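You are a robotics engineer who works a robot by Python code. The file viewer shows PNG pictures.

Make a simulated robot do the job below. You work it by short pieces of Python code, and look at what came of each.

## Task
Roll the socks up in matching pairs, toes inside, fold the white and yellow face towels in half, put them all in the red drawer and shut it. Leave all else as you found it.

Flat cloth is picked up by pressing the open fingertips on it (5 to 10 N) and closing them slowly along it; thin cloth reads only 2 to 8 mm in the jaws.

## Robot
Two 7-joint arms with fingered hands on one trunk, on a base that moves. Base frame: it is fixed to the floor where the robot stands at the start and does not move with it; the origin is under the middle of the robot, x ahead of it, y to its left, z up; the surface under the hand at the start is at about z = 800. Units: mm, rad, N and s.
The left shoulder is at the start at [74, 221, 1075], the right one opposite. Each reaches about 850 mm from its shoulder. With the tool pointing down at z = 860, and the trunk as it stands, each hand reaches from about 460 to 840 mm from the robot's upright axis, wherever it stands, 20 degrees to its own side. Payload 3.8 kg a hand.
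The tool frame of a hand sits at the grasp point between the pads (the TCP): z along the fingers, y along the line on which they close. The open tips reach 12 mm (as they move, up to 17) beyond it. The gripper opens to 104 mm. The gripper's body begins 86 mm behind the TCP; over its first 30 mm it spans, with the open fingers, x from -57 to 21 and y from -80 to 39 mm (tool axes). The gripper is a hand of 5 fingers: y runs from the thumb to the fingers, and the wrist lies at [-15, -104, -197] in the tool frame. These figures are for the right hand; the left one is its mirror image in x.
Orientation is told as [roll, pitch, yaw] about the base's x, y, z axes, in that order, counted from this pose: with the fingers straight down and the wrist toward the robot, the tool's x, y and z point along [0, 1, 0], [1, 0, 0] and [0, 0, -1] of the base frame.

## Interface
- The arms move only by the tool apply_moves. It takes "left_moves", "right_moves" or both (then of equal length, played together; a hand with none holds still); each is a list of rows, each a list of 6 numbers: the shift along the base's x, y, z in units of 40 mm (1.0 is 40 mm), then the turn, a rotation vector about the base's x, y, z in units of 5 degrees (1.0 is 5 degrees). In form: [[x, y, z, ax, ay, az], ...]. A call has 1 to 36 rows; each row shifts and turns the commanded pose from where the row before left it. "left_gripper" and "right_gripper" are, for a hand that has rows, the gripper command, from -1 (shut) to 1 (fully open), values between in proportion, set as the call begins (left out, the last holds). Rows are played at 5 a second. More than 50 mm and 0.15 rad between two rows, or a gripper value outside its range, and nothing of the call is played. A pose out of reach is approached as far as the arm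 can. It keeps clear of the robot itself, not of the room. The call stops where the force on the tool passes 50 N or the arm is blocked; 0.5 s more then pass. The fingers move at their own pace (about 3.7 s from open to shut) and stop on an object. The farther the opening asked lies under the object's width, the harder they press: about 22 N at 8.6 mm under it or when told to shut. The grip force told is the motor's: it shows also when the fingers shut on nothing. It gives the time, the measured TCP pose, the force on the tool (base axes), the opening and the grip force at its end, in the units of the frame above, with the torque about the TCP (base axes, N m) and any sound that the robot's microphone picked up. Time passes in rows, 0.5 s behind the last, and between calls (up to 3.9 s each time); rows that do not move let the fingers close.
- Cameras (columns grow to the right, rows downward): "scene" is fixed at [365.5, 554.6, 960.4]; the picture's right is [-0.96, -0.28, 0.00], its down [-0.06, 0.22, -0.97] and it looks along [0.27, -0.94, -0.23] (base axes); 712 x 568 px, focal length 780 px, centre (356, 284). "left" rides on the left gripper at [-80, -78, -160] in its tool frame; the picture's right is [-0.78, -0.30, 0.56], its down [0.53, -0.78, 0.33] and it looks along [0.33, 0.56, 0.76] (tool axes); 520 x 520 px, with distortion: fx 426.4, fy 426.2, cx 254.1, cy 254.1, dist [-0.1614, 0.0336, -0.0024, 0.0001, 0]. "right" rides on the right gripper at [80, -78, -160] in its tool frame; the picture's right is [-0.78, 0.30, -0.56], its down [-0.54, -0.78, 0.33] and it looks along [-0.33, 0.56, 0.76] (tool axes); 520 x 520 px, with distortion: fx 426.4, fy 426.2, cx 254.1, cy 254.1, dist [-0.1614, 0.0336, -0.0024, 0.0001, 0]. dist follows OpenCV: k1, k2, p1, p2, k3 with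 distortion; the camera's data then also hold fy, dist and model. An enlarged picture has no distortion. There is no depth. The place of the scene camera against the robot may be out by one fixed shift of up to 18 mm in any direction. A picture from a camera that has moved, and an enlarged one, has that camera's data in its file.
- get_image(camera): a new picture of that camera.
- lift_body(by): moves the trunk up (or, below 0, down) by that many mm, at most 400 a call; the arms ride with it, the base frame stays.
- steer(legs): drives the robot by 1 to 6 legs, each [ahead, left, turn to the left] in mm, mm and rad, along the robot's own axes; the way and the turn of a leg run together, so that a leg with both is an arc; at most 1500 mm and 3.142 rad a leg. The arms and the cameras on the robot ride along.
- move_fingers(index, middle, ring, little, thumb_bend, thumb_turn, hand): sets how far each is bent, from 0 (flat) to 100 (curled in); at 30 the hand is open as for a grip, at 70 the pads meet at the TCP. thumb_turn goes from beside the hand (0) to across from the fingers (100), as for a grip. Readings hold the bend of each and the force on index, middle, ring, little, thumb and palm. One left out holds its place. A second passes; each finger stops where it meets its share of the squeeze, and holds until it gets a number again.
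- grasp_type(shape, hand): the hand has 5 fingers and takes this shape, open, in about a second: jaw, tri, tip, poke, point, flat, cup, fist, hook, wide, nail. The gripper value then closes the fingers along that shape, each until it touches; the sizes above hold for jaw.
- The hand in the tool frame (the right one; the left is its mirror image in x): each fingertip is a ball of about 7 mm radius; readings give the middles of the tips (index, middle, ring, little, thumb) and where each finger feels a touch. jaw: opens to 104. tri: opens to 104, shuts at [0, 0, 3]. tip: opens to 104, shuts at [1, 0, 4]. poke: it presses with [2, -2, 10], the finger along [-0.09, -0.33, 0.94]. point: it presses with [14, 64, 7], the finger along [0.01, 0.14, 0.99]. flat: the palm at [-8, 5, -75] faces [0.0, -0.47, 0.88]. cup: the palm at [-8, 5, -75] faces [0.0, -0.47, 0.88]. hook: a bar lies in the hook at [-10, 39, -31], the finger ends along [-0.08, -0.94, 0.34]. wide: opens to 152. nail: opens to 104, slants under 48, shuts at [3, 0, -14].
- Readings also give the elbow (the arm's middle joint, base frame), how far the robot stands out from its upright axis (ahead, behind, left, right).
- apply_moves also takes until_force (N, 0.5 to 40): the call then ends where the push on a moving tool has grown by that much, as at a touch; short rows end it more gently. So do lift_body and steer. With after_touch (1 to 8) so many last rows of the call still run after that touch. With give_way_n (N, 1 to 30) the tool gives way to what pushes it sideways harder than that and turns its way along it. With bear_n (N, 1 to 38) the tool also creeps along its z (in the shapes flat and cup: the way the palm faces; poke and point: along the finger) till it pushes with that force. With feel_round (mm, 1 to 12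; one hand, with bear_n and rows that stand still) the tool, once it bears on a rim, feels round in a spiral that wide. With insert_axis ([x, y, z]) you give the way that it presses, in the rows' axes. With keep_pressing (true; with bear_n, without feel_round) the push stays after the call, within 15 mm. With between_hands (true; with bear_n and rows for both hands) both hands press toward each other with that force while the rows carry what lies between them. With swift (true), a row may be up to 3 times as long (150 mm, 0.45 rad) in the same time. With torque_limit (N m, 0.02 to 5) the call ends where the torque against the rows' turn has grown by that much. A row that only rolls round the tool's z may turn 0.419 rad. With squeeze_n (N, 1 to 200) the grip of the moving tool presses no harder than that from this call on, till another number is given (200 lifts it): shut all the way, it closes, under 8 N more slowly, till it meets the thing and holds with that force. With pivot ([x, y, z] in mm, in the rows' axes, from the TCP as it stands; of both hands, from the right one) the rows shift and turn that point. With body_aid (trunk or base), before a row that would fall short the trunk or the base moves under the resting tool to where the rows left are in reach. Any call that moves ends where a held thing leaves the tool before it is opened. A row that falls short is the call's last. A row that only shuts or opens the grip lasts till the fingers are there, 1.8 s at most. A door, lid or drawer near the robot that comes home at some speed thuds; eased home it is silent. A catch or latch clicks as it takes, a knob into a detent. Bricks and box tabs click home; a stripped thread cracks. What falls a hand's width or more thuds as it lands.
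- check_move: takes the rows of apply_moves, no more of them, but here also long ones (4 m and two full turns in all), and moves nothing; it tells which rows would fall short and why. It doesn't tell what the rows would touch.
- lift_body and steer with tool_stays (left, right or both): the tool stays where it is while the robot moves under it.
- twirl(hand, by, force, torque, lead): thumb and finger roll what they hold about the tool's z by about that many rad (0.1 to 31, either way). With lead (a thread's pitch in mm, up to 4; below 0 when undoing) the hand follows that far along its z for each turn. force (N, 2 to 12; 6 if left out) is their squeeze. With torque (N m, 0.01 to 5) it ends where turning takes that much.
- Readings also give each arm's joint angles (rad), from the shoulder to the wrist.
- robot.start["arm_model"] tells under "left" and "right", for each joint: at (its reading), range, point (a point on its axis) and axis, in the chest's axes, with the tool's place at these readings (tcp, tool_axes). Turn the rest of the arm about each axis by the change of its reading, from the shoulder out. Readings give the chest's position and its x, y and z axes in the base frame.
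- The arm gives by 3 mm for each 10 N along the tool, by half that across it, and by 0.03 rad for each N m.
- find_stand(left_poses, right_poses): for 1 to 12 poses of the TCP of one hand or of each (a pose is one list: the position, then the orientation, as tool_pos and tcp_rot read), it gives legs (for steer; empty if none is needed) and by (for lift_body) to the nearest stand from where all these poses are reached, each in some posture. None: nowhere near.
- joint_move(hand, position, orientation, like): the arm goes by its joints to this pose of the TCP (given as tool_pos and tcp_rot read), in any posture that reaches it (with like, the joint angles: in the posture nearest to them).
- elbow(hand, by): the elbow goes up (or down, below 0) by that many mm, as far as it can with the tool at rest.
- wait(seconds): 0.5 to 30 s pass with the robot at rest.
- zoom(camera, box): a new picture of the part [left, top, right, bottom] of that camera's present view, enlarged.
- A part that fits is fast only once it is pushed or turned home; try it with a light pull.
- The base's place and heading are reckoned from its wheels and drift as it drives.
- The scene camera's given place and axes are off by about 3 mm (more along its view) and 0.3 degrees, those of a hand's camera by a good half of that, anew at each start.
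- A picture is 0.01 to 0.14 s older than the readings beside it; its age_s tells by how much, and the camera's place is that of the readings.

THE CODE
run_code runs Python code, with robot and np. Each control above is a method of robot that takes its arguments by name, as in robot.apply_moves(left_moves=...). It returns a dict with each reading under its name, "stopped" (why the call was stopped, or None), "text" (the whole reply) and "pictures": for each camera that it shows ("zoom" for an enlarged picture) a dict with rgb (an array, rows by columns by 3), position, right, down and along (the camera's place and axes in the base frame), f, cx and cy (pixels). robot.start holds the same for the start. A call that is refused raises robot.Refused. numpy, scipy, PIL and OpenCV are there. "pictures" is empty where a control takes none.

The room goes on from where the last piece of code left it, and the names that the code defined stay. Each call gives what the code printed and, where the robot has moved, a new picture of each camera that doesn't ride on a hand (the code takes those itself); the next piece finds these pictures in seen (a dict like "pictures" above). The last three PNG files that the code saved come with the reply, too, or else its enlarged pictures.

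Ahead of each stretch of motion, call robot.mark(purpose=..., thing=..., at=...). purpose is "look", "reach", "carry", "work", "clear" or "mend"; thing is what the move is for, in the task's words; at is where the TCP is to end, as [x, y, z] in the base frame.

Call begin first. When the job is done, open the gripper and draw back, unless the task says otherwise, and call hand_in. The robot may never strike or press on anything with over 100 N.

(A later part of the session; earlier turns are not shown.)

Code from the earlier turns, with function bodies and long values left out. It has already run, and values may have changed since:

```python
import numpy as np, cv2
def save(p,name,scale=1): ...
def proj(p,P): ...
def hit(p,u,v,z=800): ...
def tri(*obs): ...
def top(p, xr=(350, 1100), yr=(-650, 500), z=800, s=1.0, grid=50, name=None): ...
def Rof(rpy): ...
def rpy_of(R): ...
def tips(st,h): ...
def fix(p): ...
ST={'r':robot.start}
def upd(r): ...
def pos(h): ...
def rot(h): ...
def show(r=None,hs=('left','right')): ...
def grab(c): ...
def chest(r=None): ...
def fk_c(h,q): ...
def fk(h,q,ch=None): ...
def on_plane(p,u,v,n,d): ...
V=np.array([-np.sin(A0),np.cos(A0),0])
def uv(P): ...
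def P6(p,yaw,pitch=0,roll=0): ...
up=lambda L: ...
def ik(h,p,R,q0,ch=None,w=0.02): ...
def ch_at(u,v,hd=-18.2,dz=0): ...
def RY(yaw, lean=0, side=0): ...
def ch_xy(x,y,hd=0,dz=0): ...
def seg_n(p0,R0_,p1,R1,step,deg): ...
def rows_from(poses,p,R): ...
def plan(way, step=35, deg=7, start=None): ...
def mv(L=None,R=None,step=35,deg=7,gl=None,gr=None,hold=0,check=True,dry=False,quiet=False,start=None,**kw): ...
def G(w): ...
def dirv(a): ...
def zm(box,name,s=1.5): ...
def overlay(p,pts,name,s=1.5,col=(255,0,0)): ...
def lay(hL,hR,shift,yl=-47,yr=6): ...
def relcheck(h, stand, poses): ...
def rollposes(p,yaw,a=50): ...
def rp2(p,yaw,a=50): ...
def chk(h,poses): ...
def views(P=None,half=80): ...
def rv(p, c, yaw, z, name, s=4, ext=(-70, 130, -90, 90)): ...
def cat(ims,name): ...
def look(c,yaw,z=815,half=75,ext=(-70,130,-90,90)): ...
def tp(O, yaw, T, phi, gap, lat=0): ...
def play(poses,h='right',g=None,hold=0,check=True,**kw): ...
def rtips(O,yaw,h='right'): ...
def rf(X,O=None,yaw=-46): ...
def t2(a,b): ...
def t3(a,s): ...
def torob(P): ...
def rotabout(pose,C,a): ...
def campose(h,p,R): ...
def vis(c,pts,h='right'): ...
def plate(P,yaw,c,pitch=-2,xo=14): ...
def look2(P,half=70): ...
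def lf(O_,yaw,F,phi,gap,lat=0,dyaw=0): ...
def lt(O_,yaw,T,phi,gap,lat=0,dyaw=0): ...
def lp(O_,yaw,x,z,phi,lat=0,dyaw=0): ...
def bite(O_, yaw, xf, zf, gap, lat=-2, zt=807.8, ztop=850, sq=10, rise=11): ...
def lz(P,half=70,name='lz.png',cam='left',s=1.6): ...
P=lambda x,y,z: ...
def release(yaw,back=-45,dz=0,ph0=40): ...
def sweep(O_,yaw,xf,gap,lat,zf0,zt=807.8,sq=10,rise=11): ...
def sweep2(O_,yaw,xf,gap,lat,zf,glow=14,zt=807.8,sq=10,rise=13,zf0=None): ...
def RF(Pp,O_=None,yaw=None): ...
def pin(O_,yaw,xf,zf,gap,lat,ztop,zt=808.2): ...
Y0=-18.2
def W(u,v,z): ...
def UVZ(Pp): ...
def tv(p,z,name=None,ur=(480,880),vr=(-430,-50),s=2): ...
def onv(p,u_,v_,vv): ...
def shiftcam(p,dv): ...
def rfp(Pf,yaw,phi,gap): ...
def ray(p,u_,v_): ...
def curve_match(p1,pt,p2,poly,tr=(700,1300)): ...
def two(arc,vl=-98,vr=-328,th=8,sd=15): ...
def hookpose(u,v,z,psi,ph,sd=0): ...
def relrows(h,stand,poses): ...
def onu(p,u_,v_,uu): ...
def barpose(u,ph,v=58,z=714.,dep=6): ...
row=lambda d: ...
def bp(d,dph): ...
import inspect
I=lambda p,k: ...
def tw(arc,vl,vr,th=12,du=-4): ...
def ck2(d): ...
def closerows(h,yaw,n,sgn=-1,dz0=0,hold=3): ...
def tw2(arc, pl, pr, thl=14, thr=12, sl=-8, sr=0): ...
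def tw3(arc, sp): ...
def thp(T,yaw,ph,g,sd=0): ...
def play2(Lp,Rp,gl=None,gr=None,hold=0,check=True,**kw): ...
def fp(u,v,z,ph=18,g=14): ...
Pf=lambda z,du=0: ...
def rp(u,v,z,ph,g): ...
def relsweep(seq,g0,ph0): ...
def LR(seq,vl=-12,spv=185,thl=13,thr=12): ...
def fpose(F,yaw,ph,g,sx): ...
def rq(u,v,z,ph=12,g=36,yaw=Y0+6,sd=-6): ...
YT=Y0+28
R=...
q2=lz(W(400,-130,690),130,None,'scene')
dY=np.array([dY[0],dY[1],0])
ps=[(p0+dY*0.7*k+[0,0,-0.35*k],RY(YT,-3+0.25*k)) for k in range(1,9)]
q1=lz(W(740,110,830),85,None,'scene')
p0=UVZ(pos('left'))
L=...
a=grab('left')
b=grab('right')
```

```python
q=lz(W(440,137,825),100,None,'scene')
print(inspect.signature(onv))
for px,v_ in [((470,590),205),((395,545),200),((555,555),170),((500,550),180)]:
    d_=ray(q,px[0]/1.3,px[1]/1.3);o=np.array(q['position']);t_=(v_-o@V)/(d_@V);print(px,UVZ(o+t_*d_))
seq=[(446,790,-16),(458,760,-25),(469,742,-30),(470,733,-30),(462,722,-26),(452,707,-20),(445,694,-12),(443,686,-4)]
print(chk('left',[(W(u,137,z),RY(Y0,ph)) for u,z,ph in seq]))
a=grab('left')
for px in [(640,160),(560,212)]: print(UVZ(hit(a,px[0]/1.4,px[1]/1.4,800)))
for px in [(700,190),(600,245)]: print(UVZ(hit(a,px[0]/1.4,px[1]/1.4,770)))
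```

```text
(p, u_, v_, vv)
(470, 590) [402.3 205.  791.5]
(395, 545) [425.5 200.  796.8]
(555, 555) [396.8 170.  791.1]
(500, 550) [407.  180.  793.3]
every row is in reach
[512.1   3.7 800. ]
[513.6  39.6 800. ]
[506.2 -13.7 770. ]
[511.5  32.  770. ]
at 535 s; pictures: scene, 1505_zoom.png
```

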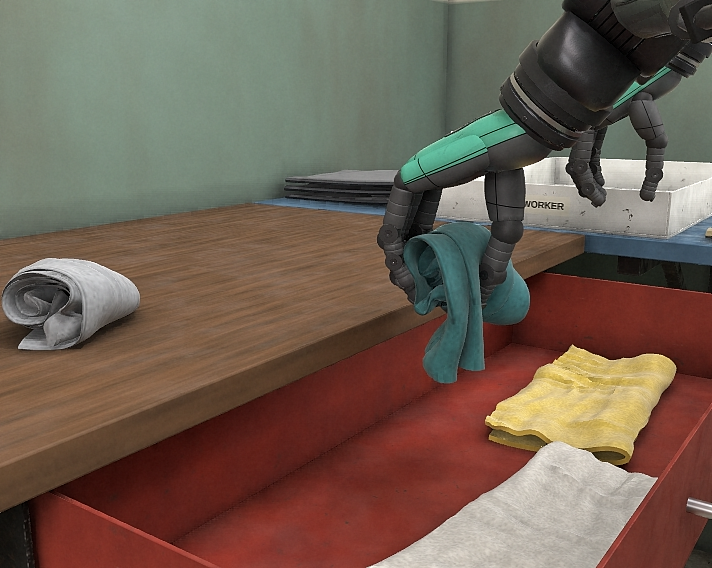

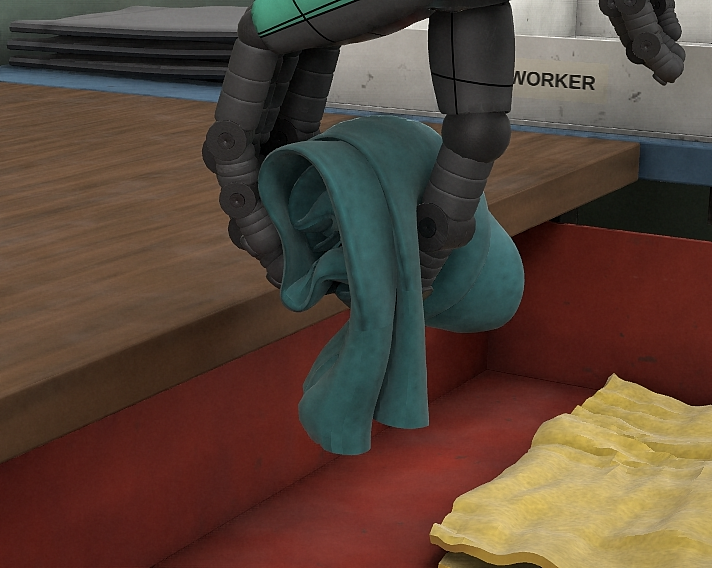

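```python
seq=[(446,790,-16),(458,760,-25),(468,740,-30),(471,724,-30)]
mv(L=[(W(u,137,z),RY(Y0,ph)) for u,z,ph in seq],step=[18,14,11,8],deg=5,hold=1)
print(UVZ(pos('left')),UVZ(np.array(ST['r']['left_elbow'])))
a=grab('left');q=lz(W(460,137,730),110,None,'scene');cat([I(a,1.3),I(q,1.25)],'l.png')
```

```text
t 538.1 stopped None
  left [490.4, -16.9, 724.5] [ -0.2 -30.  -18.2] F [-0.3, -0.7, -0.8] w 24.3 gf 0.5 ff [0.0, 0.0, 0.0, 0.0, 0.0, 0.1] q [0.494, 1.03, -1.196, 2.124, -0.6, -1.044, 1.689]
[471.1 137.1 724.5] [129.9 420.6 959.9]
at 538 s; pictures: scene, l.png
```

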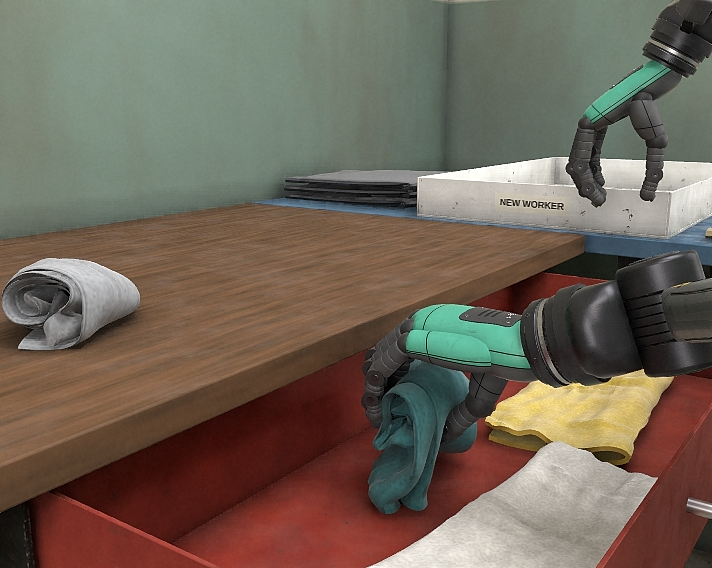

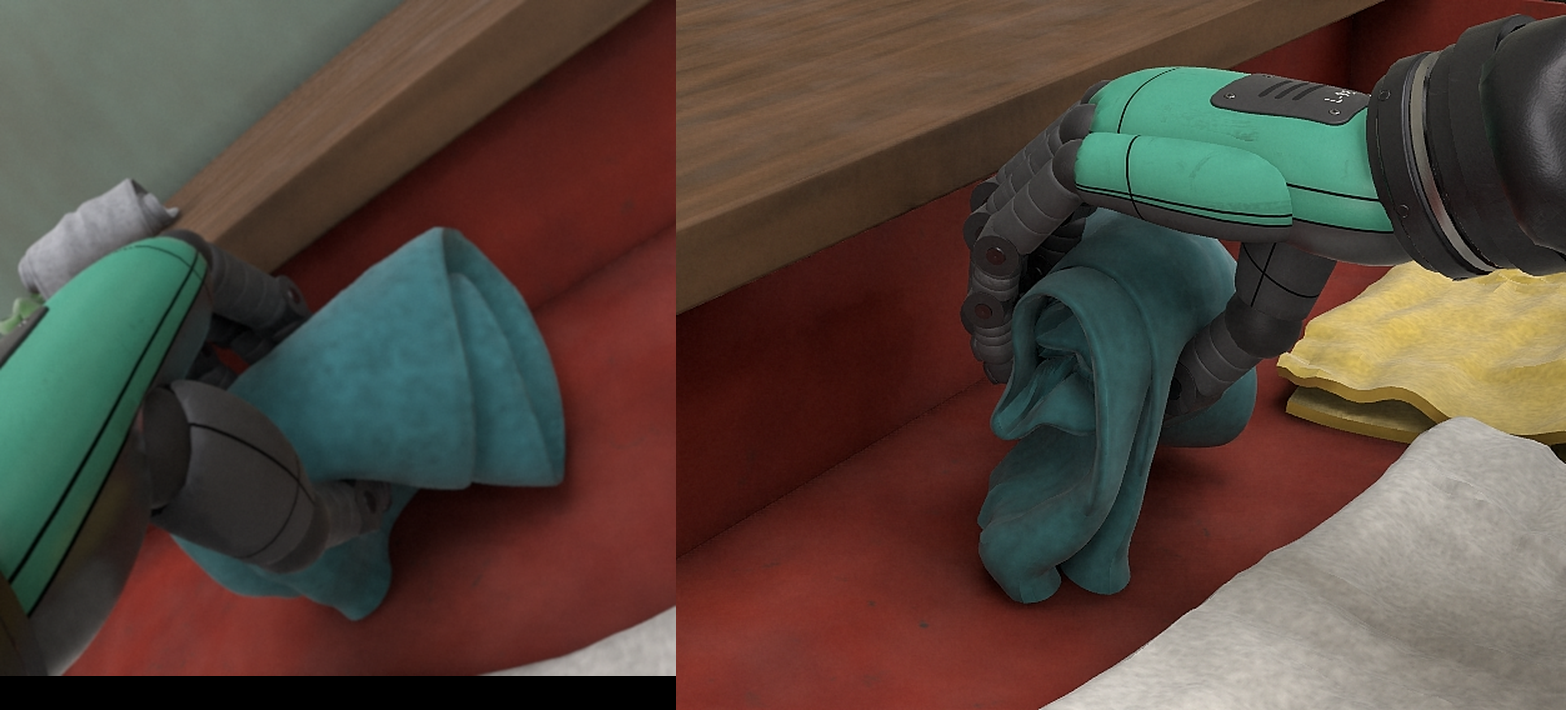

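```python
seq=[(470,719,-30),(462,714,-28),(452,707,-23),(445,697,-16),(441,689,-9),(440,686,-4)]
mv(L=[(W(u,137,z),RY(Y0,ph)) for u,z,ph in seq],step=8,deg=4,hold=1)
print(UVZ(pos('left')),[UVZ(t) for t in tips(ST['r'],'left')[[0,1,4]]])
a=grab('left');q=lz(W(445,137,705),100,None,'scene');cat([I(a,1.3),I(q,1.25)],'l.png')
```

```text
t 540.9 stopped None
  left [461.4, -7.1, 686.2] [  0.1  -4.2 -17.9] F [0.3, -0.4, 0.4] w 24.3 gf 0.3 ff [0.0, 0.0, 0.0, 0.0, 0.0, 0.0] q [0.641, 1.021, -1.196, 2.112, 0.08, -1.082, 1.346]
[440.5 137.4 686.2] [array([459.3, 131.6, 683.8]), array([459. , 148.1, 683.3]), array([421.3, 136.7, 681.2])]
at 541 s; pictures: scene, l.png
```

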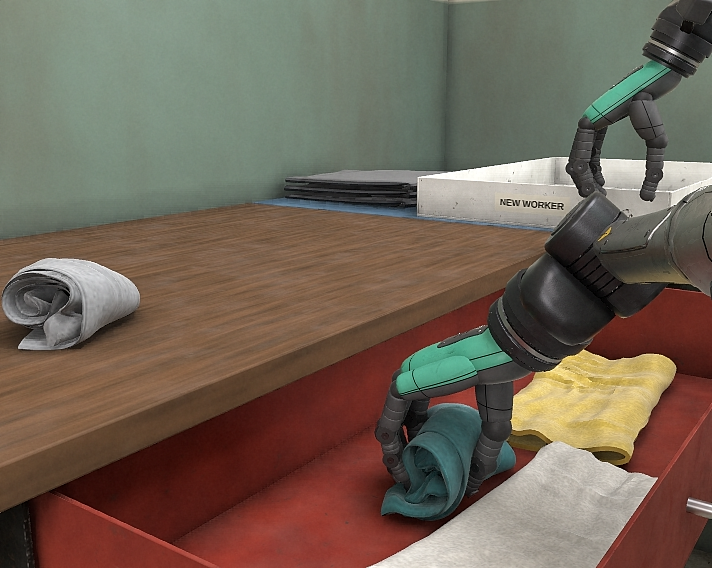

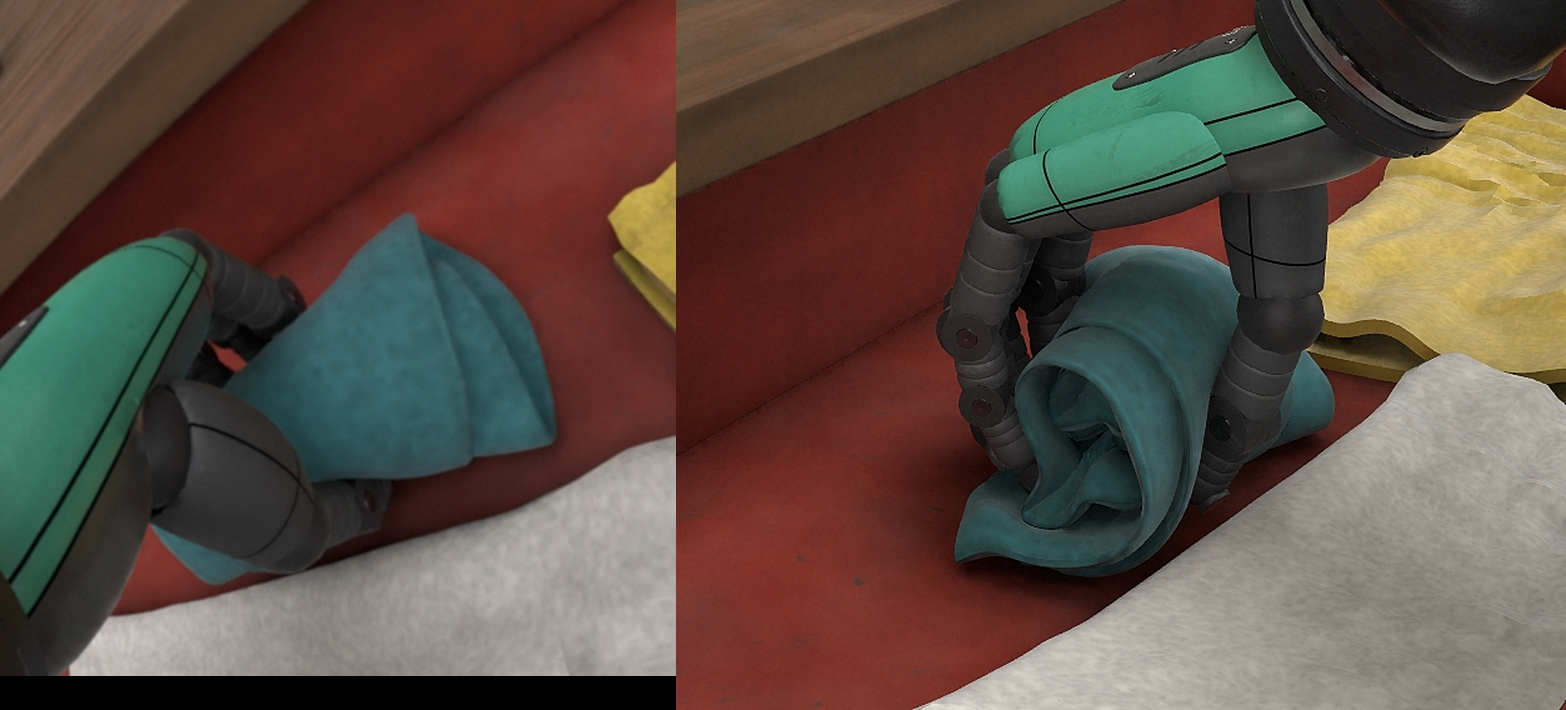

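```python
robot.mark(purpose="clear",thing="teal sock roll",at=[float(x) for x in W(430,150,850)])
seq=[(443,686,-3),(445.5,686,-2),(448,686.5,-1),(449,688,0),(449,690,0),(449,693,0),(448,696,0),(448,699,0),(447,702,0),(447,704,0),(446,706,0),(446,708,0)]
play([(W(u,137,z),RY(Y0,ph)) for u,z,ph in seq],h='left',g=94,hold=1)
print(UVZ(pos('left')),[UVZ(t) for t in tips(ST['r'],'left')[[0,1,4]]])
a=grab('left');q=lz(W(445,137,705),100,None,'scene');cat([I(a,1.3),I(q,1.25)],'l.png')
```

```text
t 544.3 stopped None
  left [465.8, -8.6, 708.0] [  0.   -0.1 -18.6] F [0.2, 0.0, -0.4] w 94.0 gf 0.0 ff [0.0, 0.0, 0.1, 0.0, 0.0, 0.0] q [0.705, 1.03, -1.161, 2.133, 0.264, -1.129, 1.243]
[445.2 137.3 708. ] [array([499.5, 130.4, 703.6]), array([499.7, 147.2, 704. ]), array([390.1, 137.6, 704.6])]
at 545 s; pictures: scene, l.png
```

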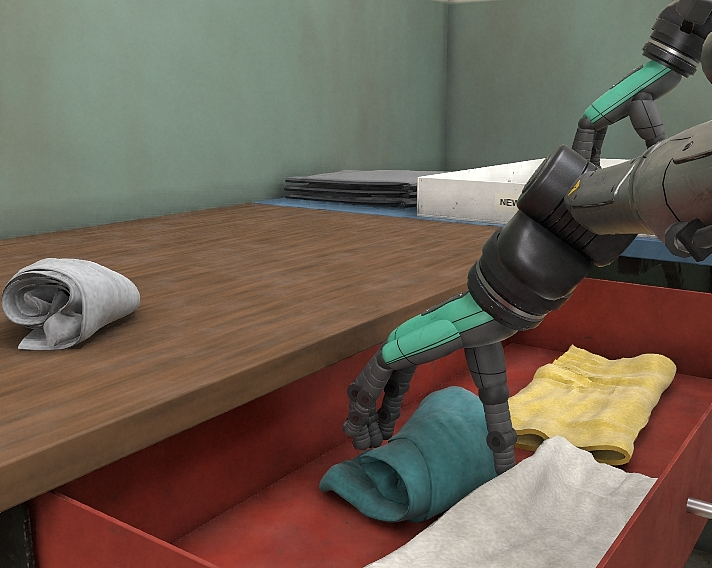

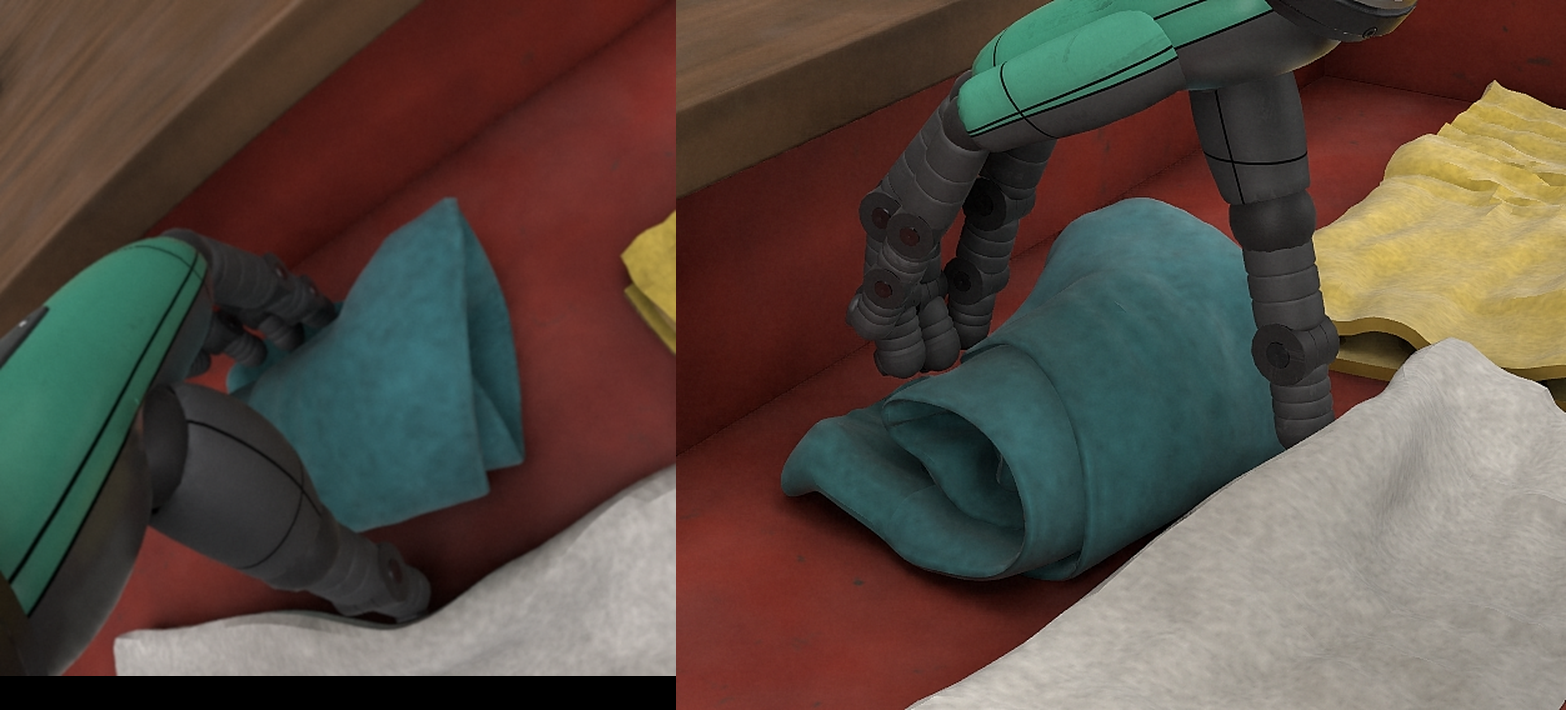

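```python
seq=[(448,709,0),(451,711,-1),(451,718,-2),(447,730,-4),(440,746,-6),(433,770,-6),(430,800,-4),(430,830,0)]
play([(W(u,137+k*1.5,z),RY(Y0,ph)) for k,(u,z,ph) in enumerate(seq)],h='left',g=82,hold=1)
print(UVZ(pos('left')))
a=grab('left');q=lz(W(450,150,700),85,None,'scene');cat([I(a,1.3),I(q,1.35)],'l.png')
qa=lz(W(440,140,690),130,None,'left');tv(qa,690,'t.png',ur=(320,570),vr=(0,330),s=2.6)
```

```text
t 548.0 stopped None
  left [454.3, 5.2, 829.8] [  0.1   0.5 -18.2] F [-0.2, -0.3, -0.5] w 83.2 gf 0.1 ff [0.0, 0.0, 0.0, 0.0, 0.0, 0.0] q [0.85, 1.187, -1.002, 2.405, 0.581, -1.342, 1.182]
[429.9 146.8 829.8]
at 548 s; pictures: scene, l.png, t.png
```

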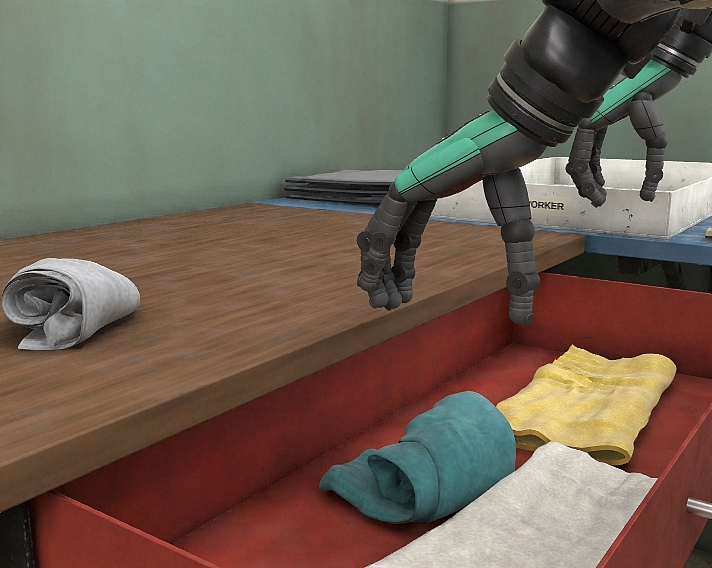

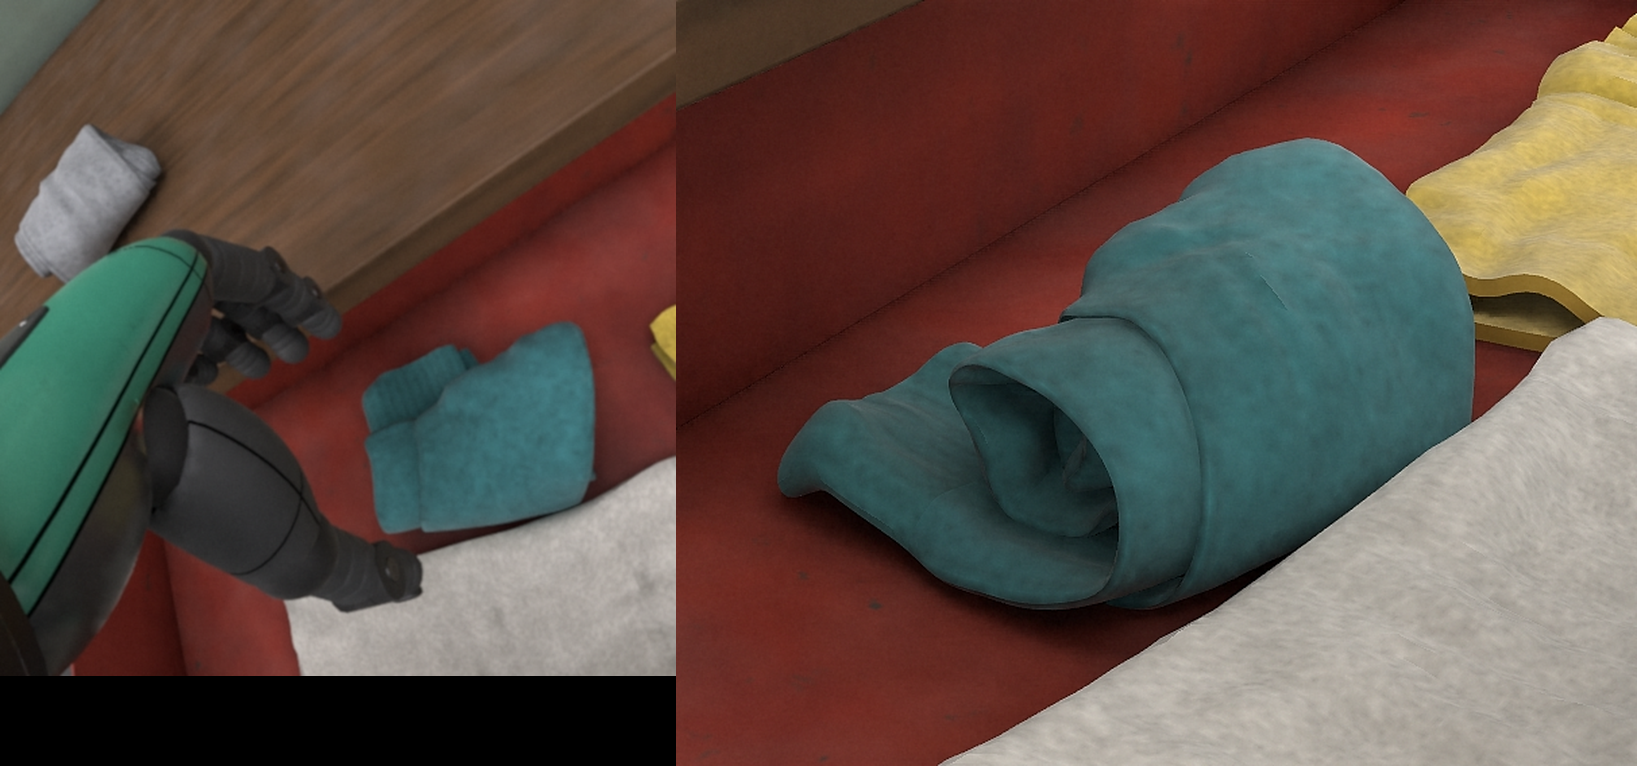

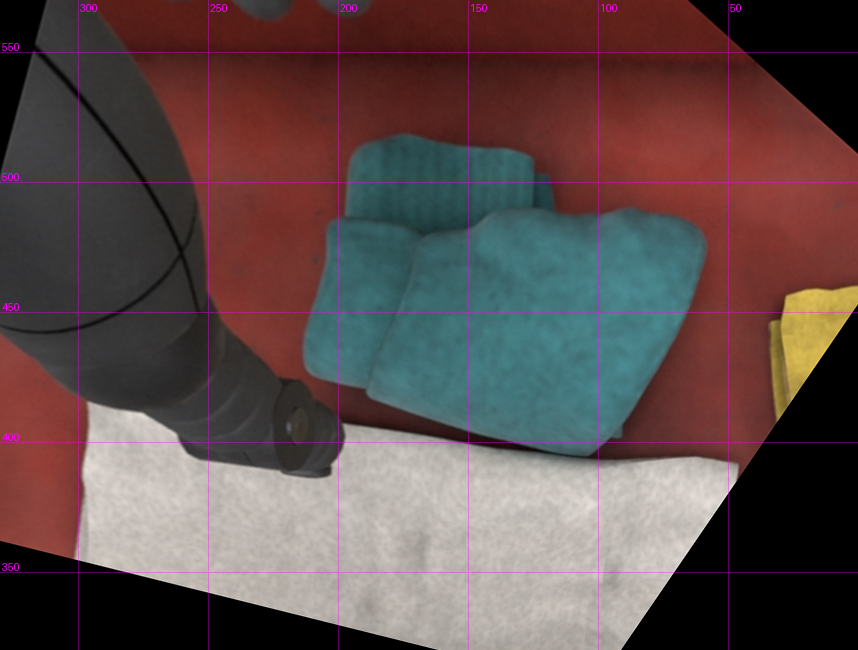

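```python
def onplane(p,px,py,v_):
    d_=ray(p,px,py);o=np.array(p['position']);t_=(v_-o@V)/(d_@V);return UVZ(o+t_*d_)
k=1.35
print('inner left rim',[onplane(q,(x-676)/k,y/k,v_) for x,y,v_ in [(950,378,197),(1000,366,198),(1080,410,200),(1118,490,203),(1110,590,203),(1020,605,200),(900,540,197),(785,485,196)]])
print('outer left rim',[onplane(q,(x-676)/k,y/k,v_) for x,y,v_ in [(1062,318,163),(1120,320,166),(1180,385,172),(1200,480,178),(1185,585,182)]])
print('right rim',[onplane(q,(x-676)/k,y/k,v_) for x,y,v_ in [(1185,195,62),(1305,140,68),(1400,195,80),(1465,290,92),(1472,420,98)]])
b=grab('right');save(b,'l.png',1.4)
print(UVZ(pos('right')))
```

```text
inner left rim [array([473. , 197. , 716.1]), array([460.3, 198. , 722.5]), array([440.4, 200. , 719.3]), array([429.7, 203. , 706.5]), array([431.1, 203. , 684.4]), array([453.8, 200. , 672.3]), array([485.5, 197. , 675.7]), array([516.4, 196. , 678.8])]
outer left rim [array([466.8, 163. , 718.1]), array([450.9, 166. , 722.8]), array([433.2, 172. , 715.3]), array([424.9, 178. , 699.2]), array([425.6, 182. , 677.4])]
right rim [array([491.9,  62. , 706.4]), array([456.8,  68. , 730.4]), array([426.8,  80. , 727.3]), array([405.1,  92. , 713.8]), array([399.6,  98. , 686.4])]
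[ 423.8 -230.7  873.6]
at 548 s; pictures: l.png
```

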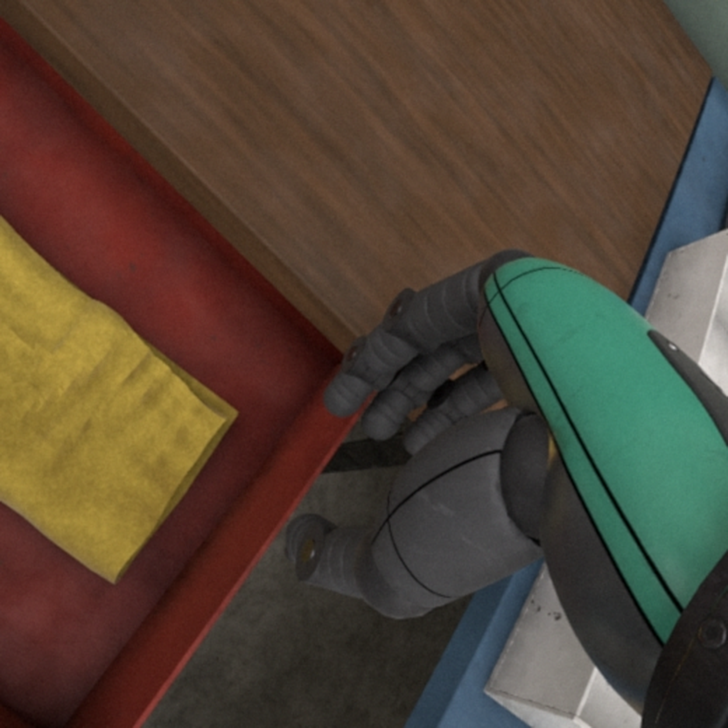

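```python
def lq(u,z,ph,g=52,v=140,yaw=Y0):
    R_=RY(yaw,ph);return (W(u,v,z)-R_@np.array([0,g/2+7.2,4.]),R_)
app=[lq(440,795,4),lq(416,752,2),lq(405,724,-4),lq(406,712,-7)]
roll=[lq(414,710,-7),lq(430,719,-13),lq(448,725,-19),lq(468,725,-23),lq(487,721,-27)]
print(chk('left',app+roll+[lq(501,717,-28)]))
robot.mark(purpose="work",thing="teal sock roll",at=[float(x) for x in lq(501,717,-28)[0]])
mv(L=app,step=[22,20,14,8],gl=G(52),quiet=True)
mv(L=roll,step=7,deg=4,hold=0)
print(UVZ(pos('left')),[UVZ(t) for t in tips(ST['r'],'left')[[0,1,2,4]]])
a=grab('left');q=lz(W(470,150,715),95,None,'scene');cat([I(a,1.3),I(q,1.35)],'l.png')
```

```text
every row is in reach
t 553.6 stopped None
  left [477.0, -9.2, 709.1] [ -0.2 -26.8 -18. ] F [-0.3, -0.2, -0.2] w 51.8 gf 0.0 ff [0.1, 0.0, 0.0, 0.0, 0.0, 0.1] q [0.524, 1.051, -1.26, 2.128, -0.562, -1.056, 1.709]
[456.  140.2 709.1] [array([487.3, 133.7, 720.6]), array([486.7, 151.7, 720.2]), array([485.8, 168.6, 724.4]), array([427.2, 140. , 691.1])]
at 554 s; pictures: scene, l.png
```

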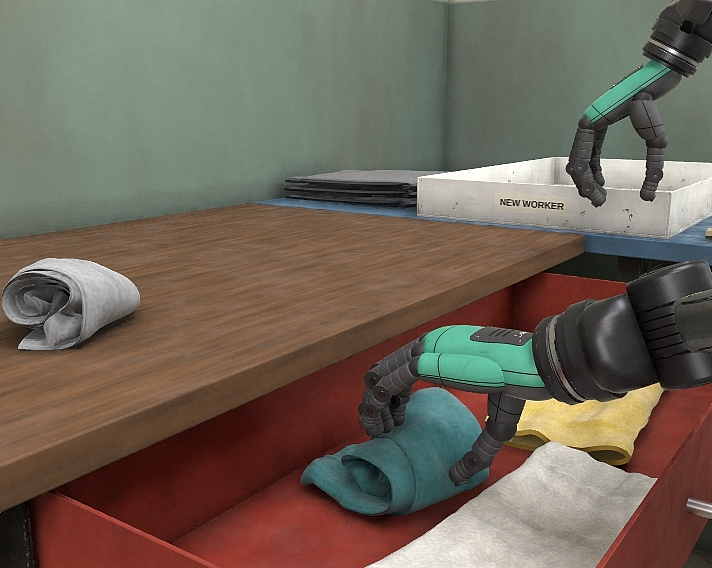

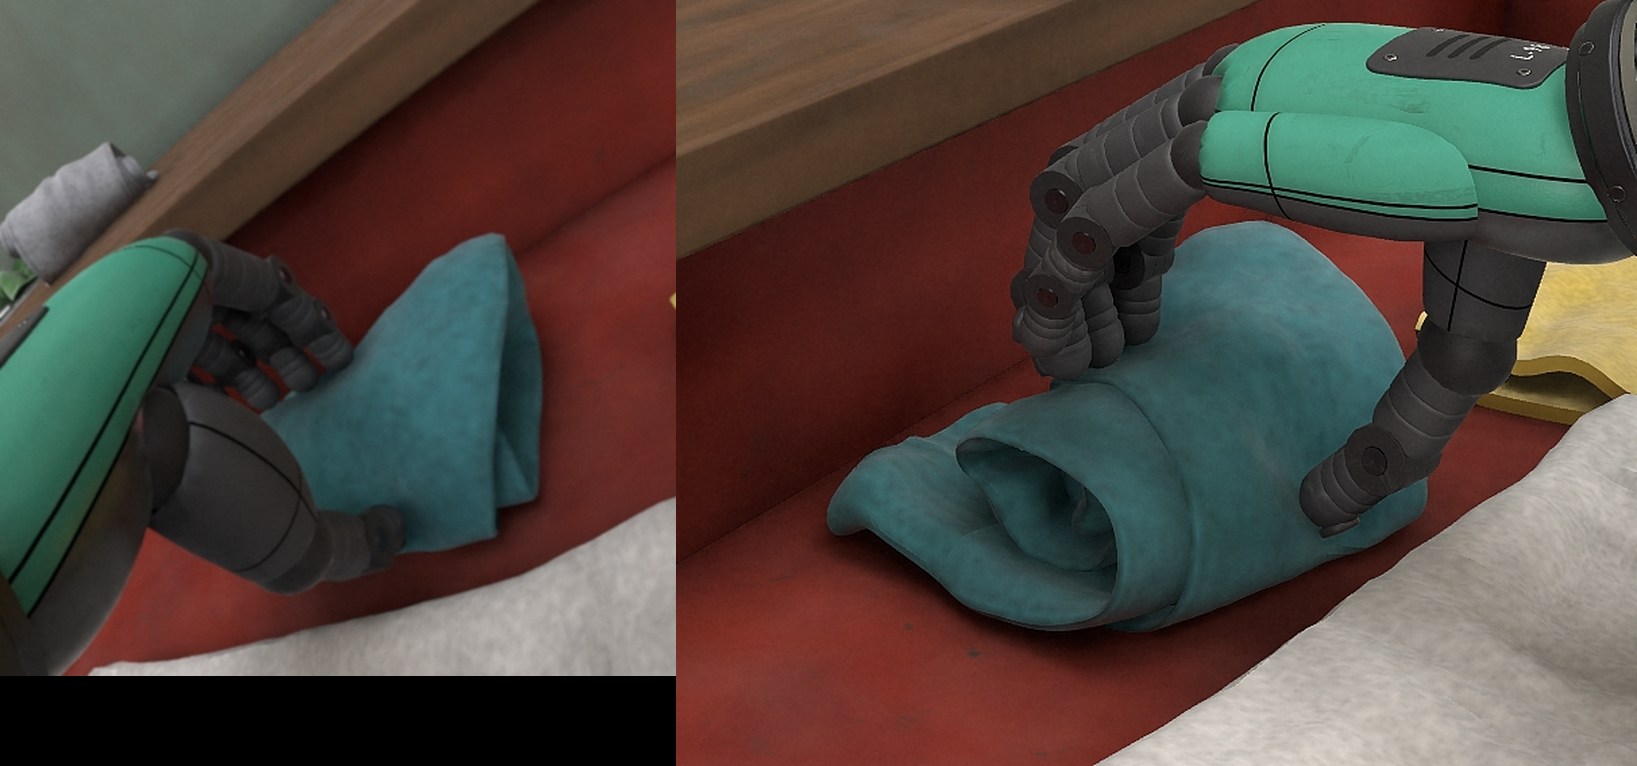

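```python
vt=133
back=[(454,140,722,-26),(448,139,738,-23),(432,137,748,-18),(414,135,742,-14),(406,vt,726,-12),(408,vt,712,-14)]
push=[(418,vt,698,-16),(432,vt,690,-19),(462,vt,688,-22)]
f=lambda s:[(W(u,v,z),RY(Y0,ph)) for u,v,z,ph in s]
print(chk('left',f(back+push+[(482,vt,688,-22)])))
robot.mark(purpose="work",thing="teal sock roll",at=[float(x) for x in W(480,vt,688)])
mv(L=f(back+push),step=[13,13,13,13,10,10,8,8,7],deg=5,gl=G(4),hold=0)
print(UVZ(pos('left')),[UVZ(t) for t in tips(ST['r'],'left')[[0,1,2,4]]])
a=grab('left');q=lz(W(490,150,715),95,None,'scene');cat([I(a,1.3),I(q,1.35)],'l.png')
```

```text
every row is in reach
t 558.7 stopped None
  left [479.4, -17.9, 688.2] [ -0.1 -22.2 -18.3] F [-1.2, 0.0, 1.7] w 3.0 gf 0.1 ff [0.0, 0.1, 0.0, 0.1, 0.0, 0.0] q [0.548, 0.998, -1.251, 2.07, -0.447, -1.028, 1.634]
[461.  132.7 688.2] [array([471.1, 127.1, 687.7]), array([469.7, 143.6, 687.5]), array([470.2, 160.1, 692. ]), array([452.2, 131.8, 682. ])]
at 559 s; pictures: scene, l.png
```

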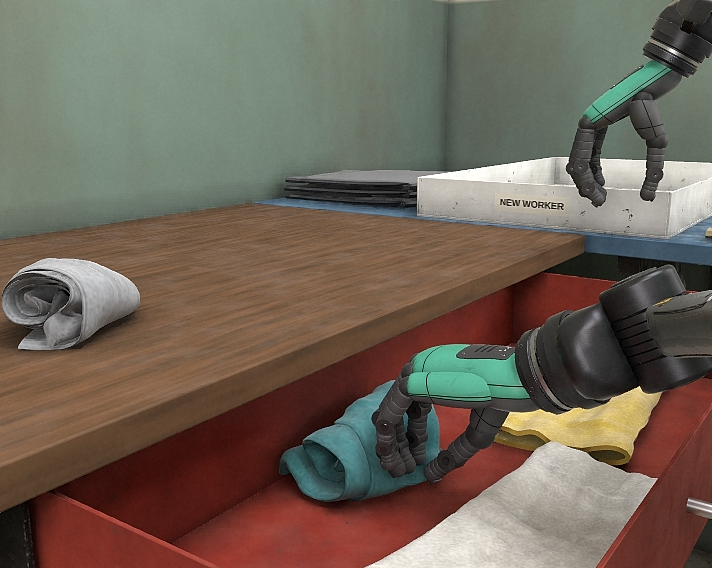

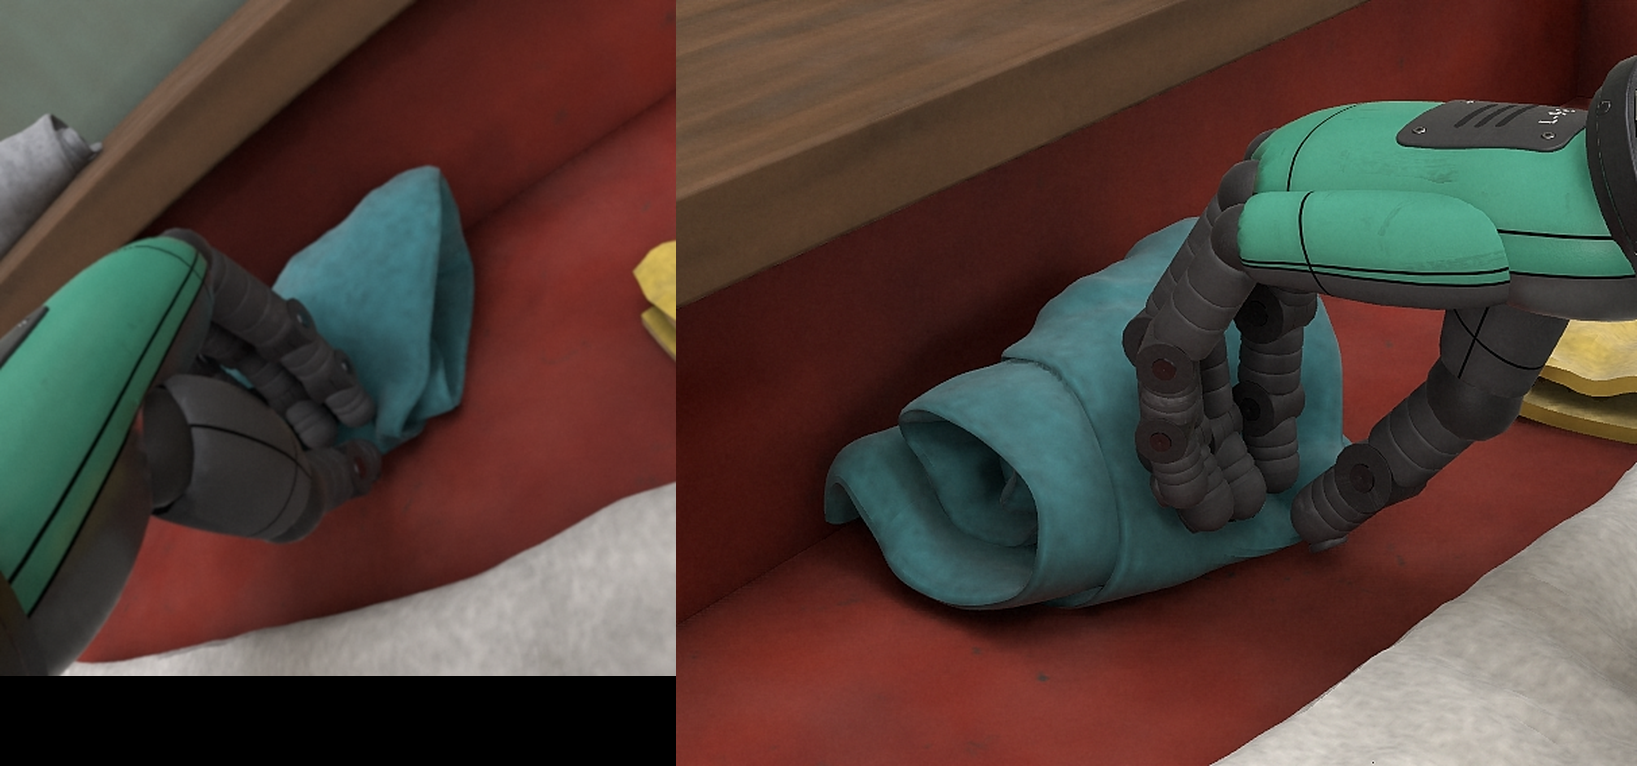

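```python
mv(L=f([(466,vt,693,-23),(475,vt,699,-24),(484,vt,703,-25)]),step=5,deg=4,hold=1)
print(UVZ(pos('left')),[UVZ(t) for t in tips(ST['r'],'left')[[0,1,2,4]]])
a=grab('left');q=lz(W(500,150,715),90,None,'scene');cat([I(a,1.3),I(q,1.35)],'l.png')
```

```text
t 560.7 stopped None
  left [502.1, -24.5, 702.7] [ -0.1 -25.  -17.8] F [-0.5, -0.5, -0.5] w 3.2 gf 0.2 ff [0.0, 0.0, 0.0, 0.0, 0.0, 0.0] q [0.571, 0.979, -1.223, 2.047, -0.457, -1.023, 1.625]
[484.6 133.5 702.7] [array([494.8, 128. , 702.7]), array([493.3, 144.5, 702.4]), array([493.4, 161. , 706.9]), array([476.1, 132.6, 696.1])]
at 561 s; pictures: scene, l.png
```

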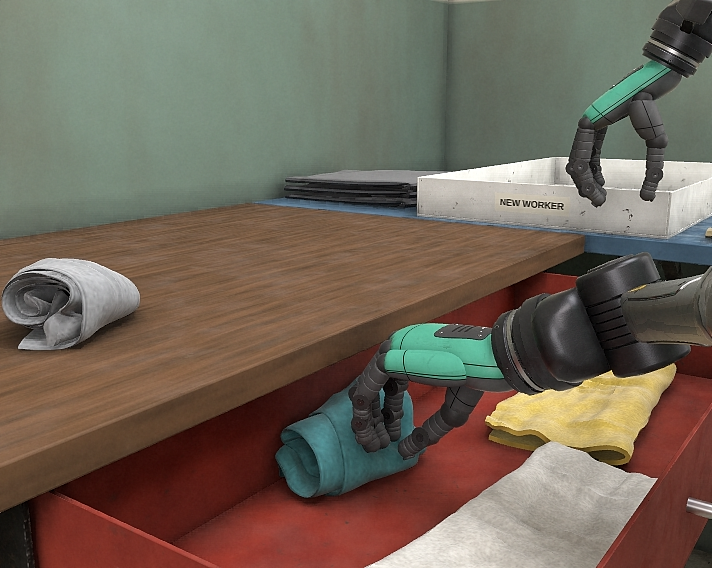

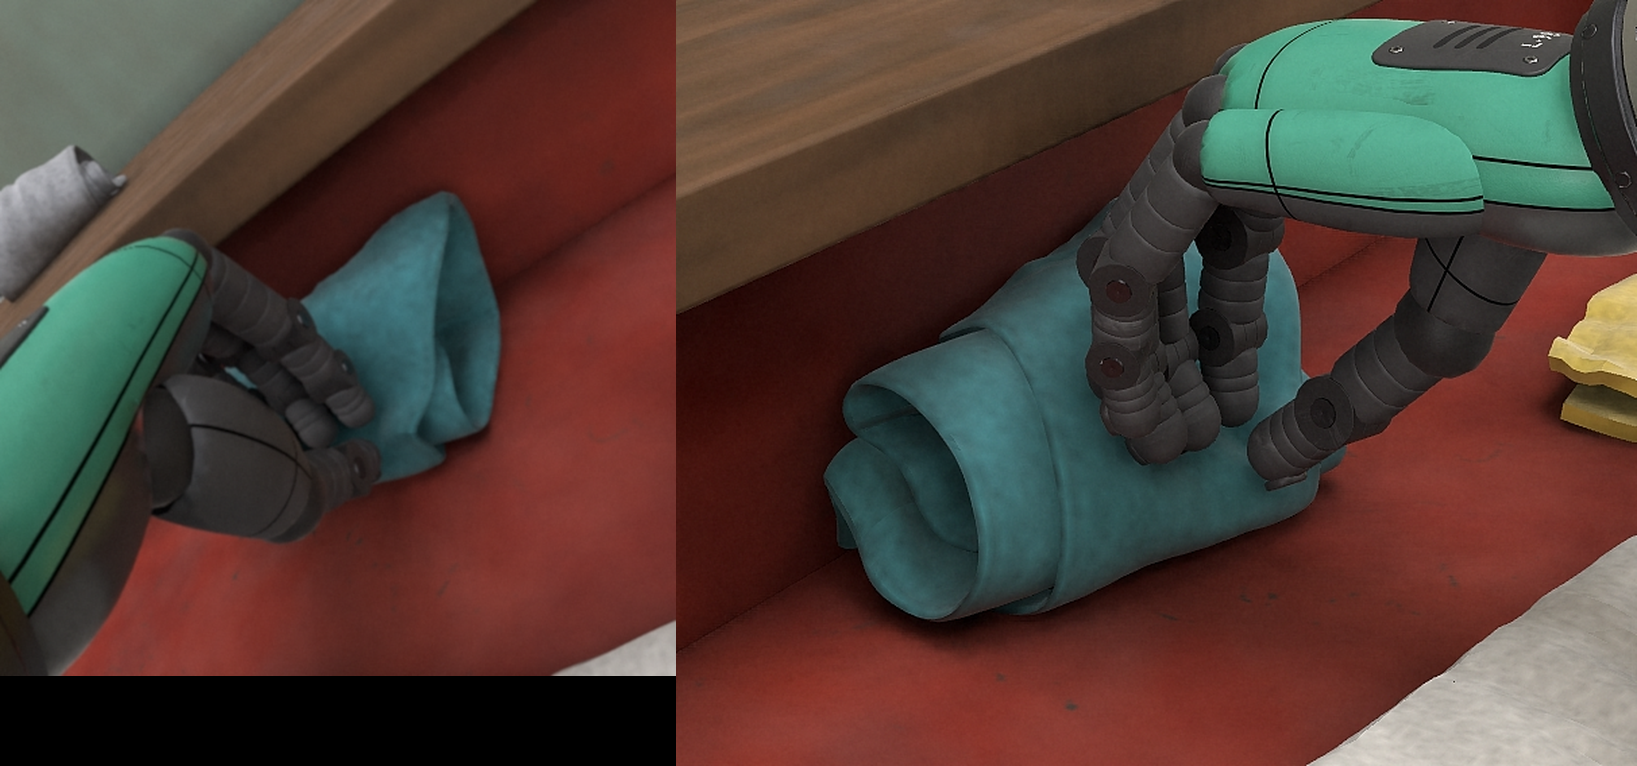

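```python
robot.mark(purpose="clear",thing="teal sock roll",at=[float(x) for x in W(440,190,850)])
mv(L=f([(470,vt,704,-24),(448,vt+3,716,-19),(436,150,760,-10),(440,190,850,2)]),step=[7,12,22,30],deg=6,gl=G(60),hold=0)
print(UVZ(pos('left')))
a=grab('left');q=lz(W(510,140,705),85,None,'scene');cat([I(a,1.3),I(q,1.35)],'l.png')
qa=lz(W(490,140,690),110,None,'left');tv(qa,695,'t.png',ur=(350,600),vr=(0,330),s=2.6)
```

```text
t 563.9 stopped None
  left [476.6, 42.4, 850.4] [  0.2   2.  -18.4] F [0.2, -0.3, -0.6] w 60.2 gf 0.1 ff [0.0, 0.1, 0.1, 0.1, 0.0, 0.0] q [0.904, 1.335, -0.956, 2.379, 0.766, -1.239, 1.084]
[439.5 189.1 850.4]
at 564 s; pictures: scene, l.png, t.png
```

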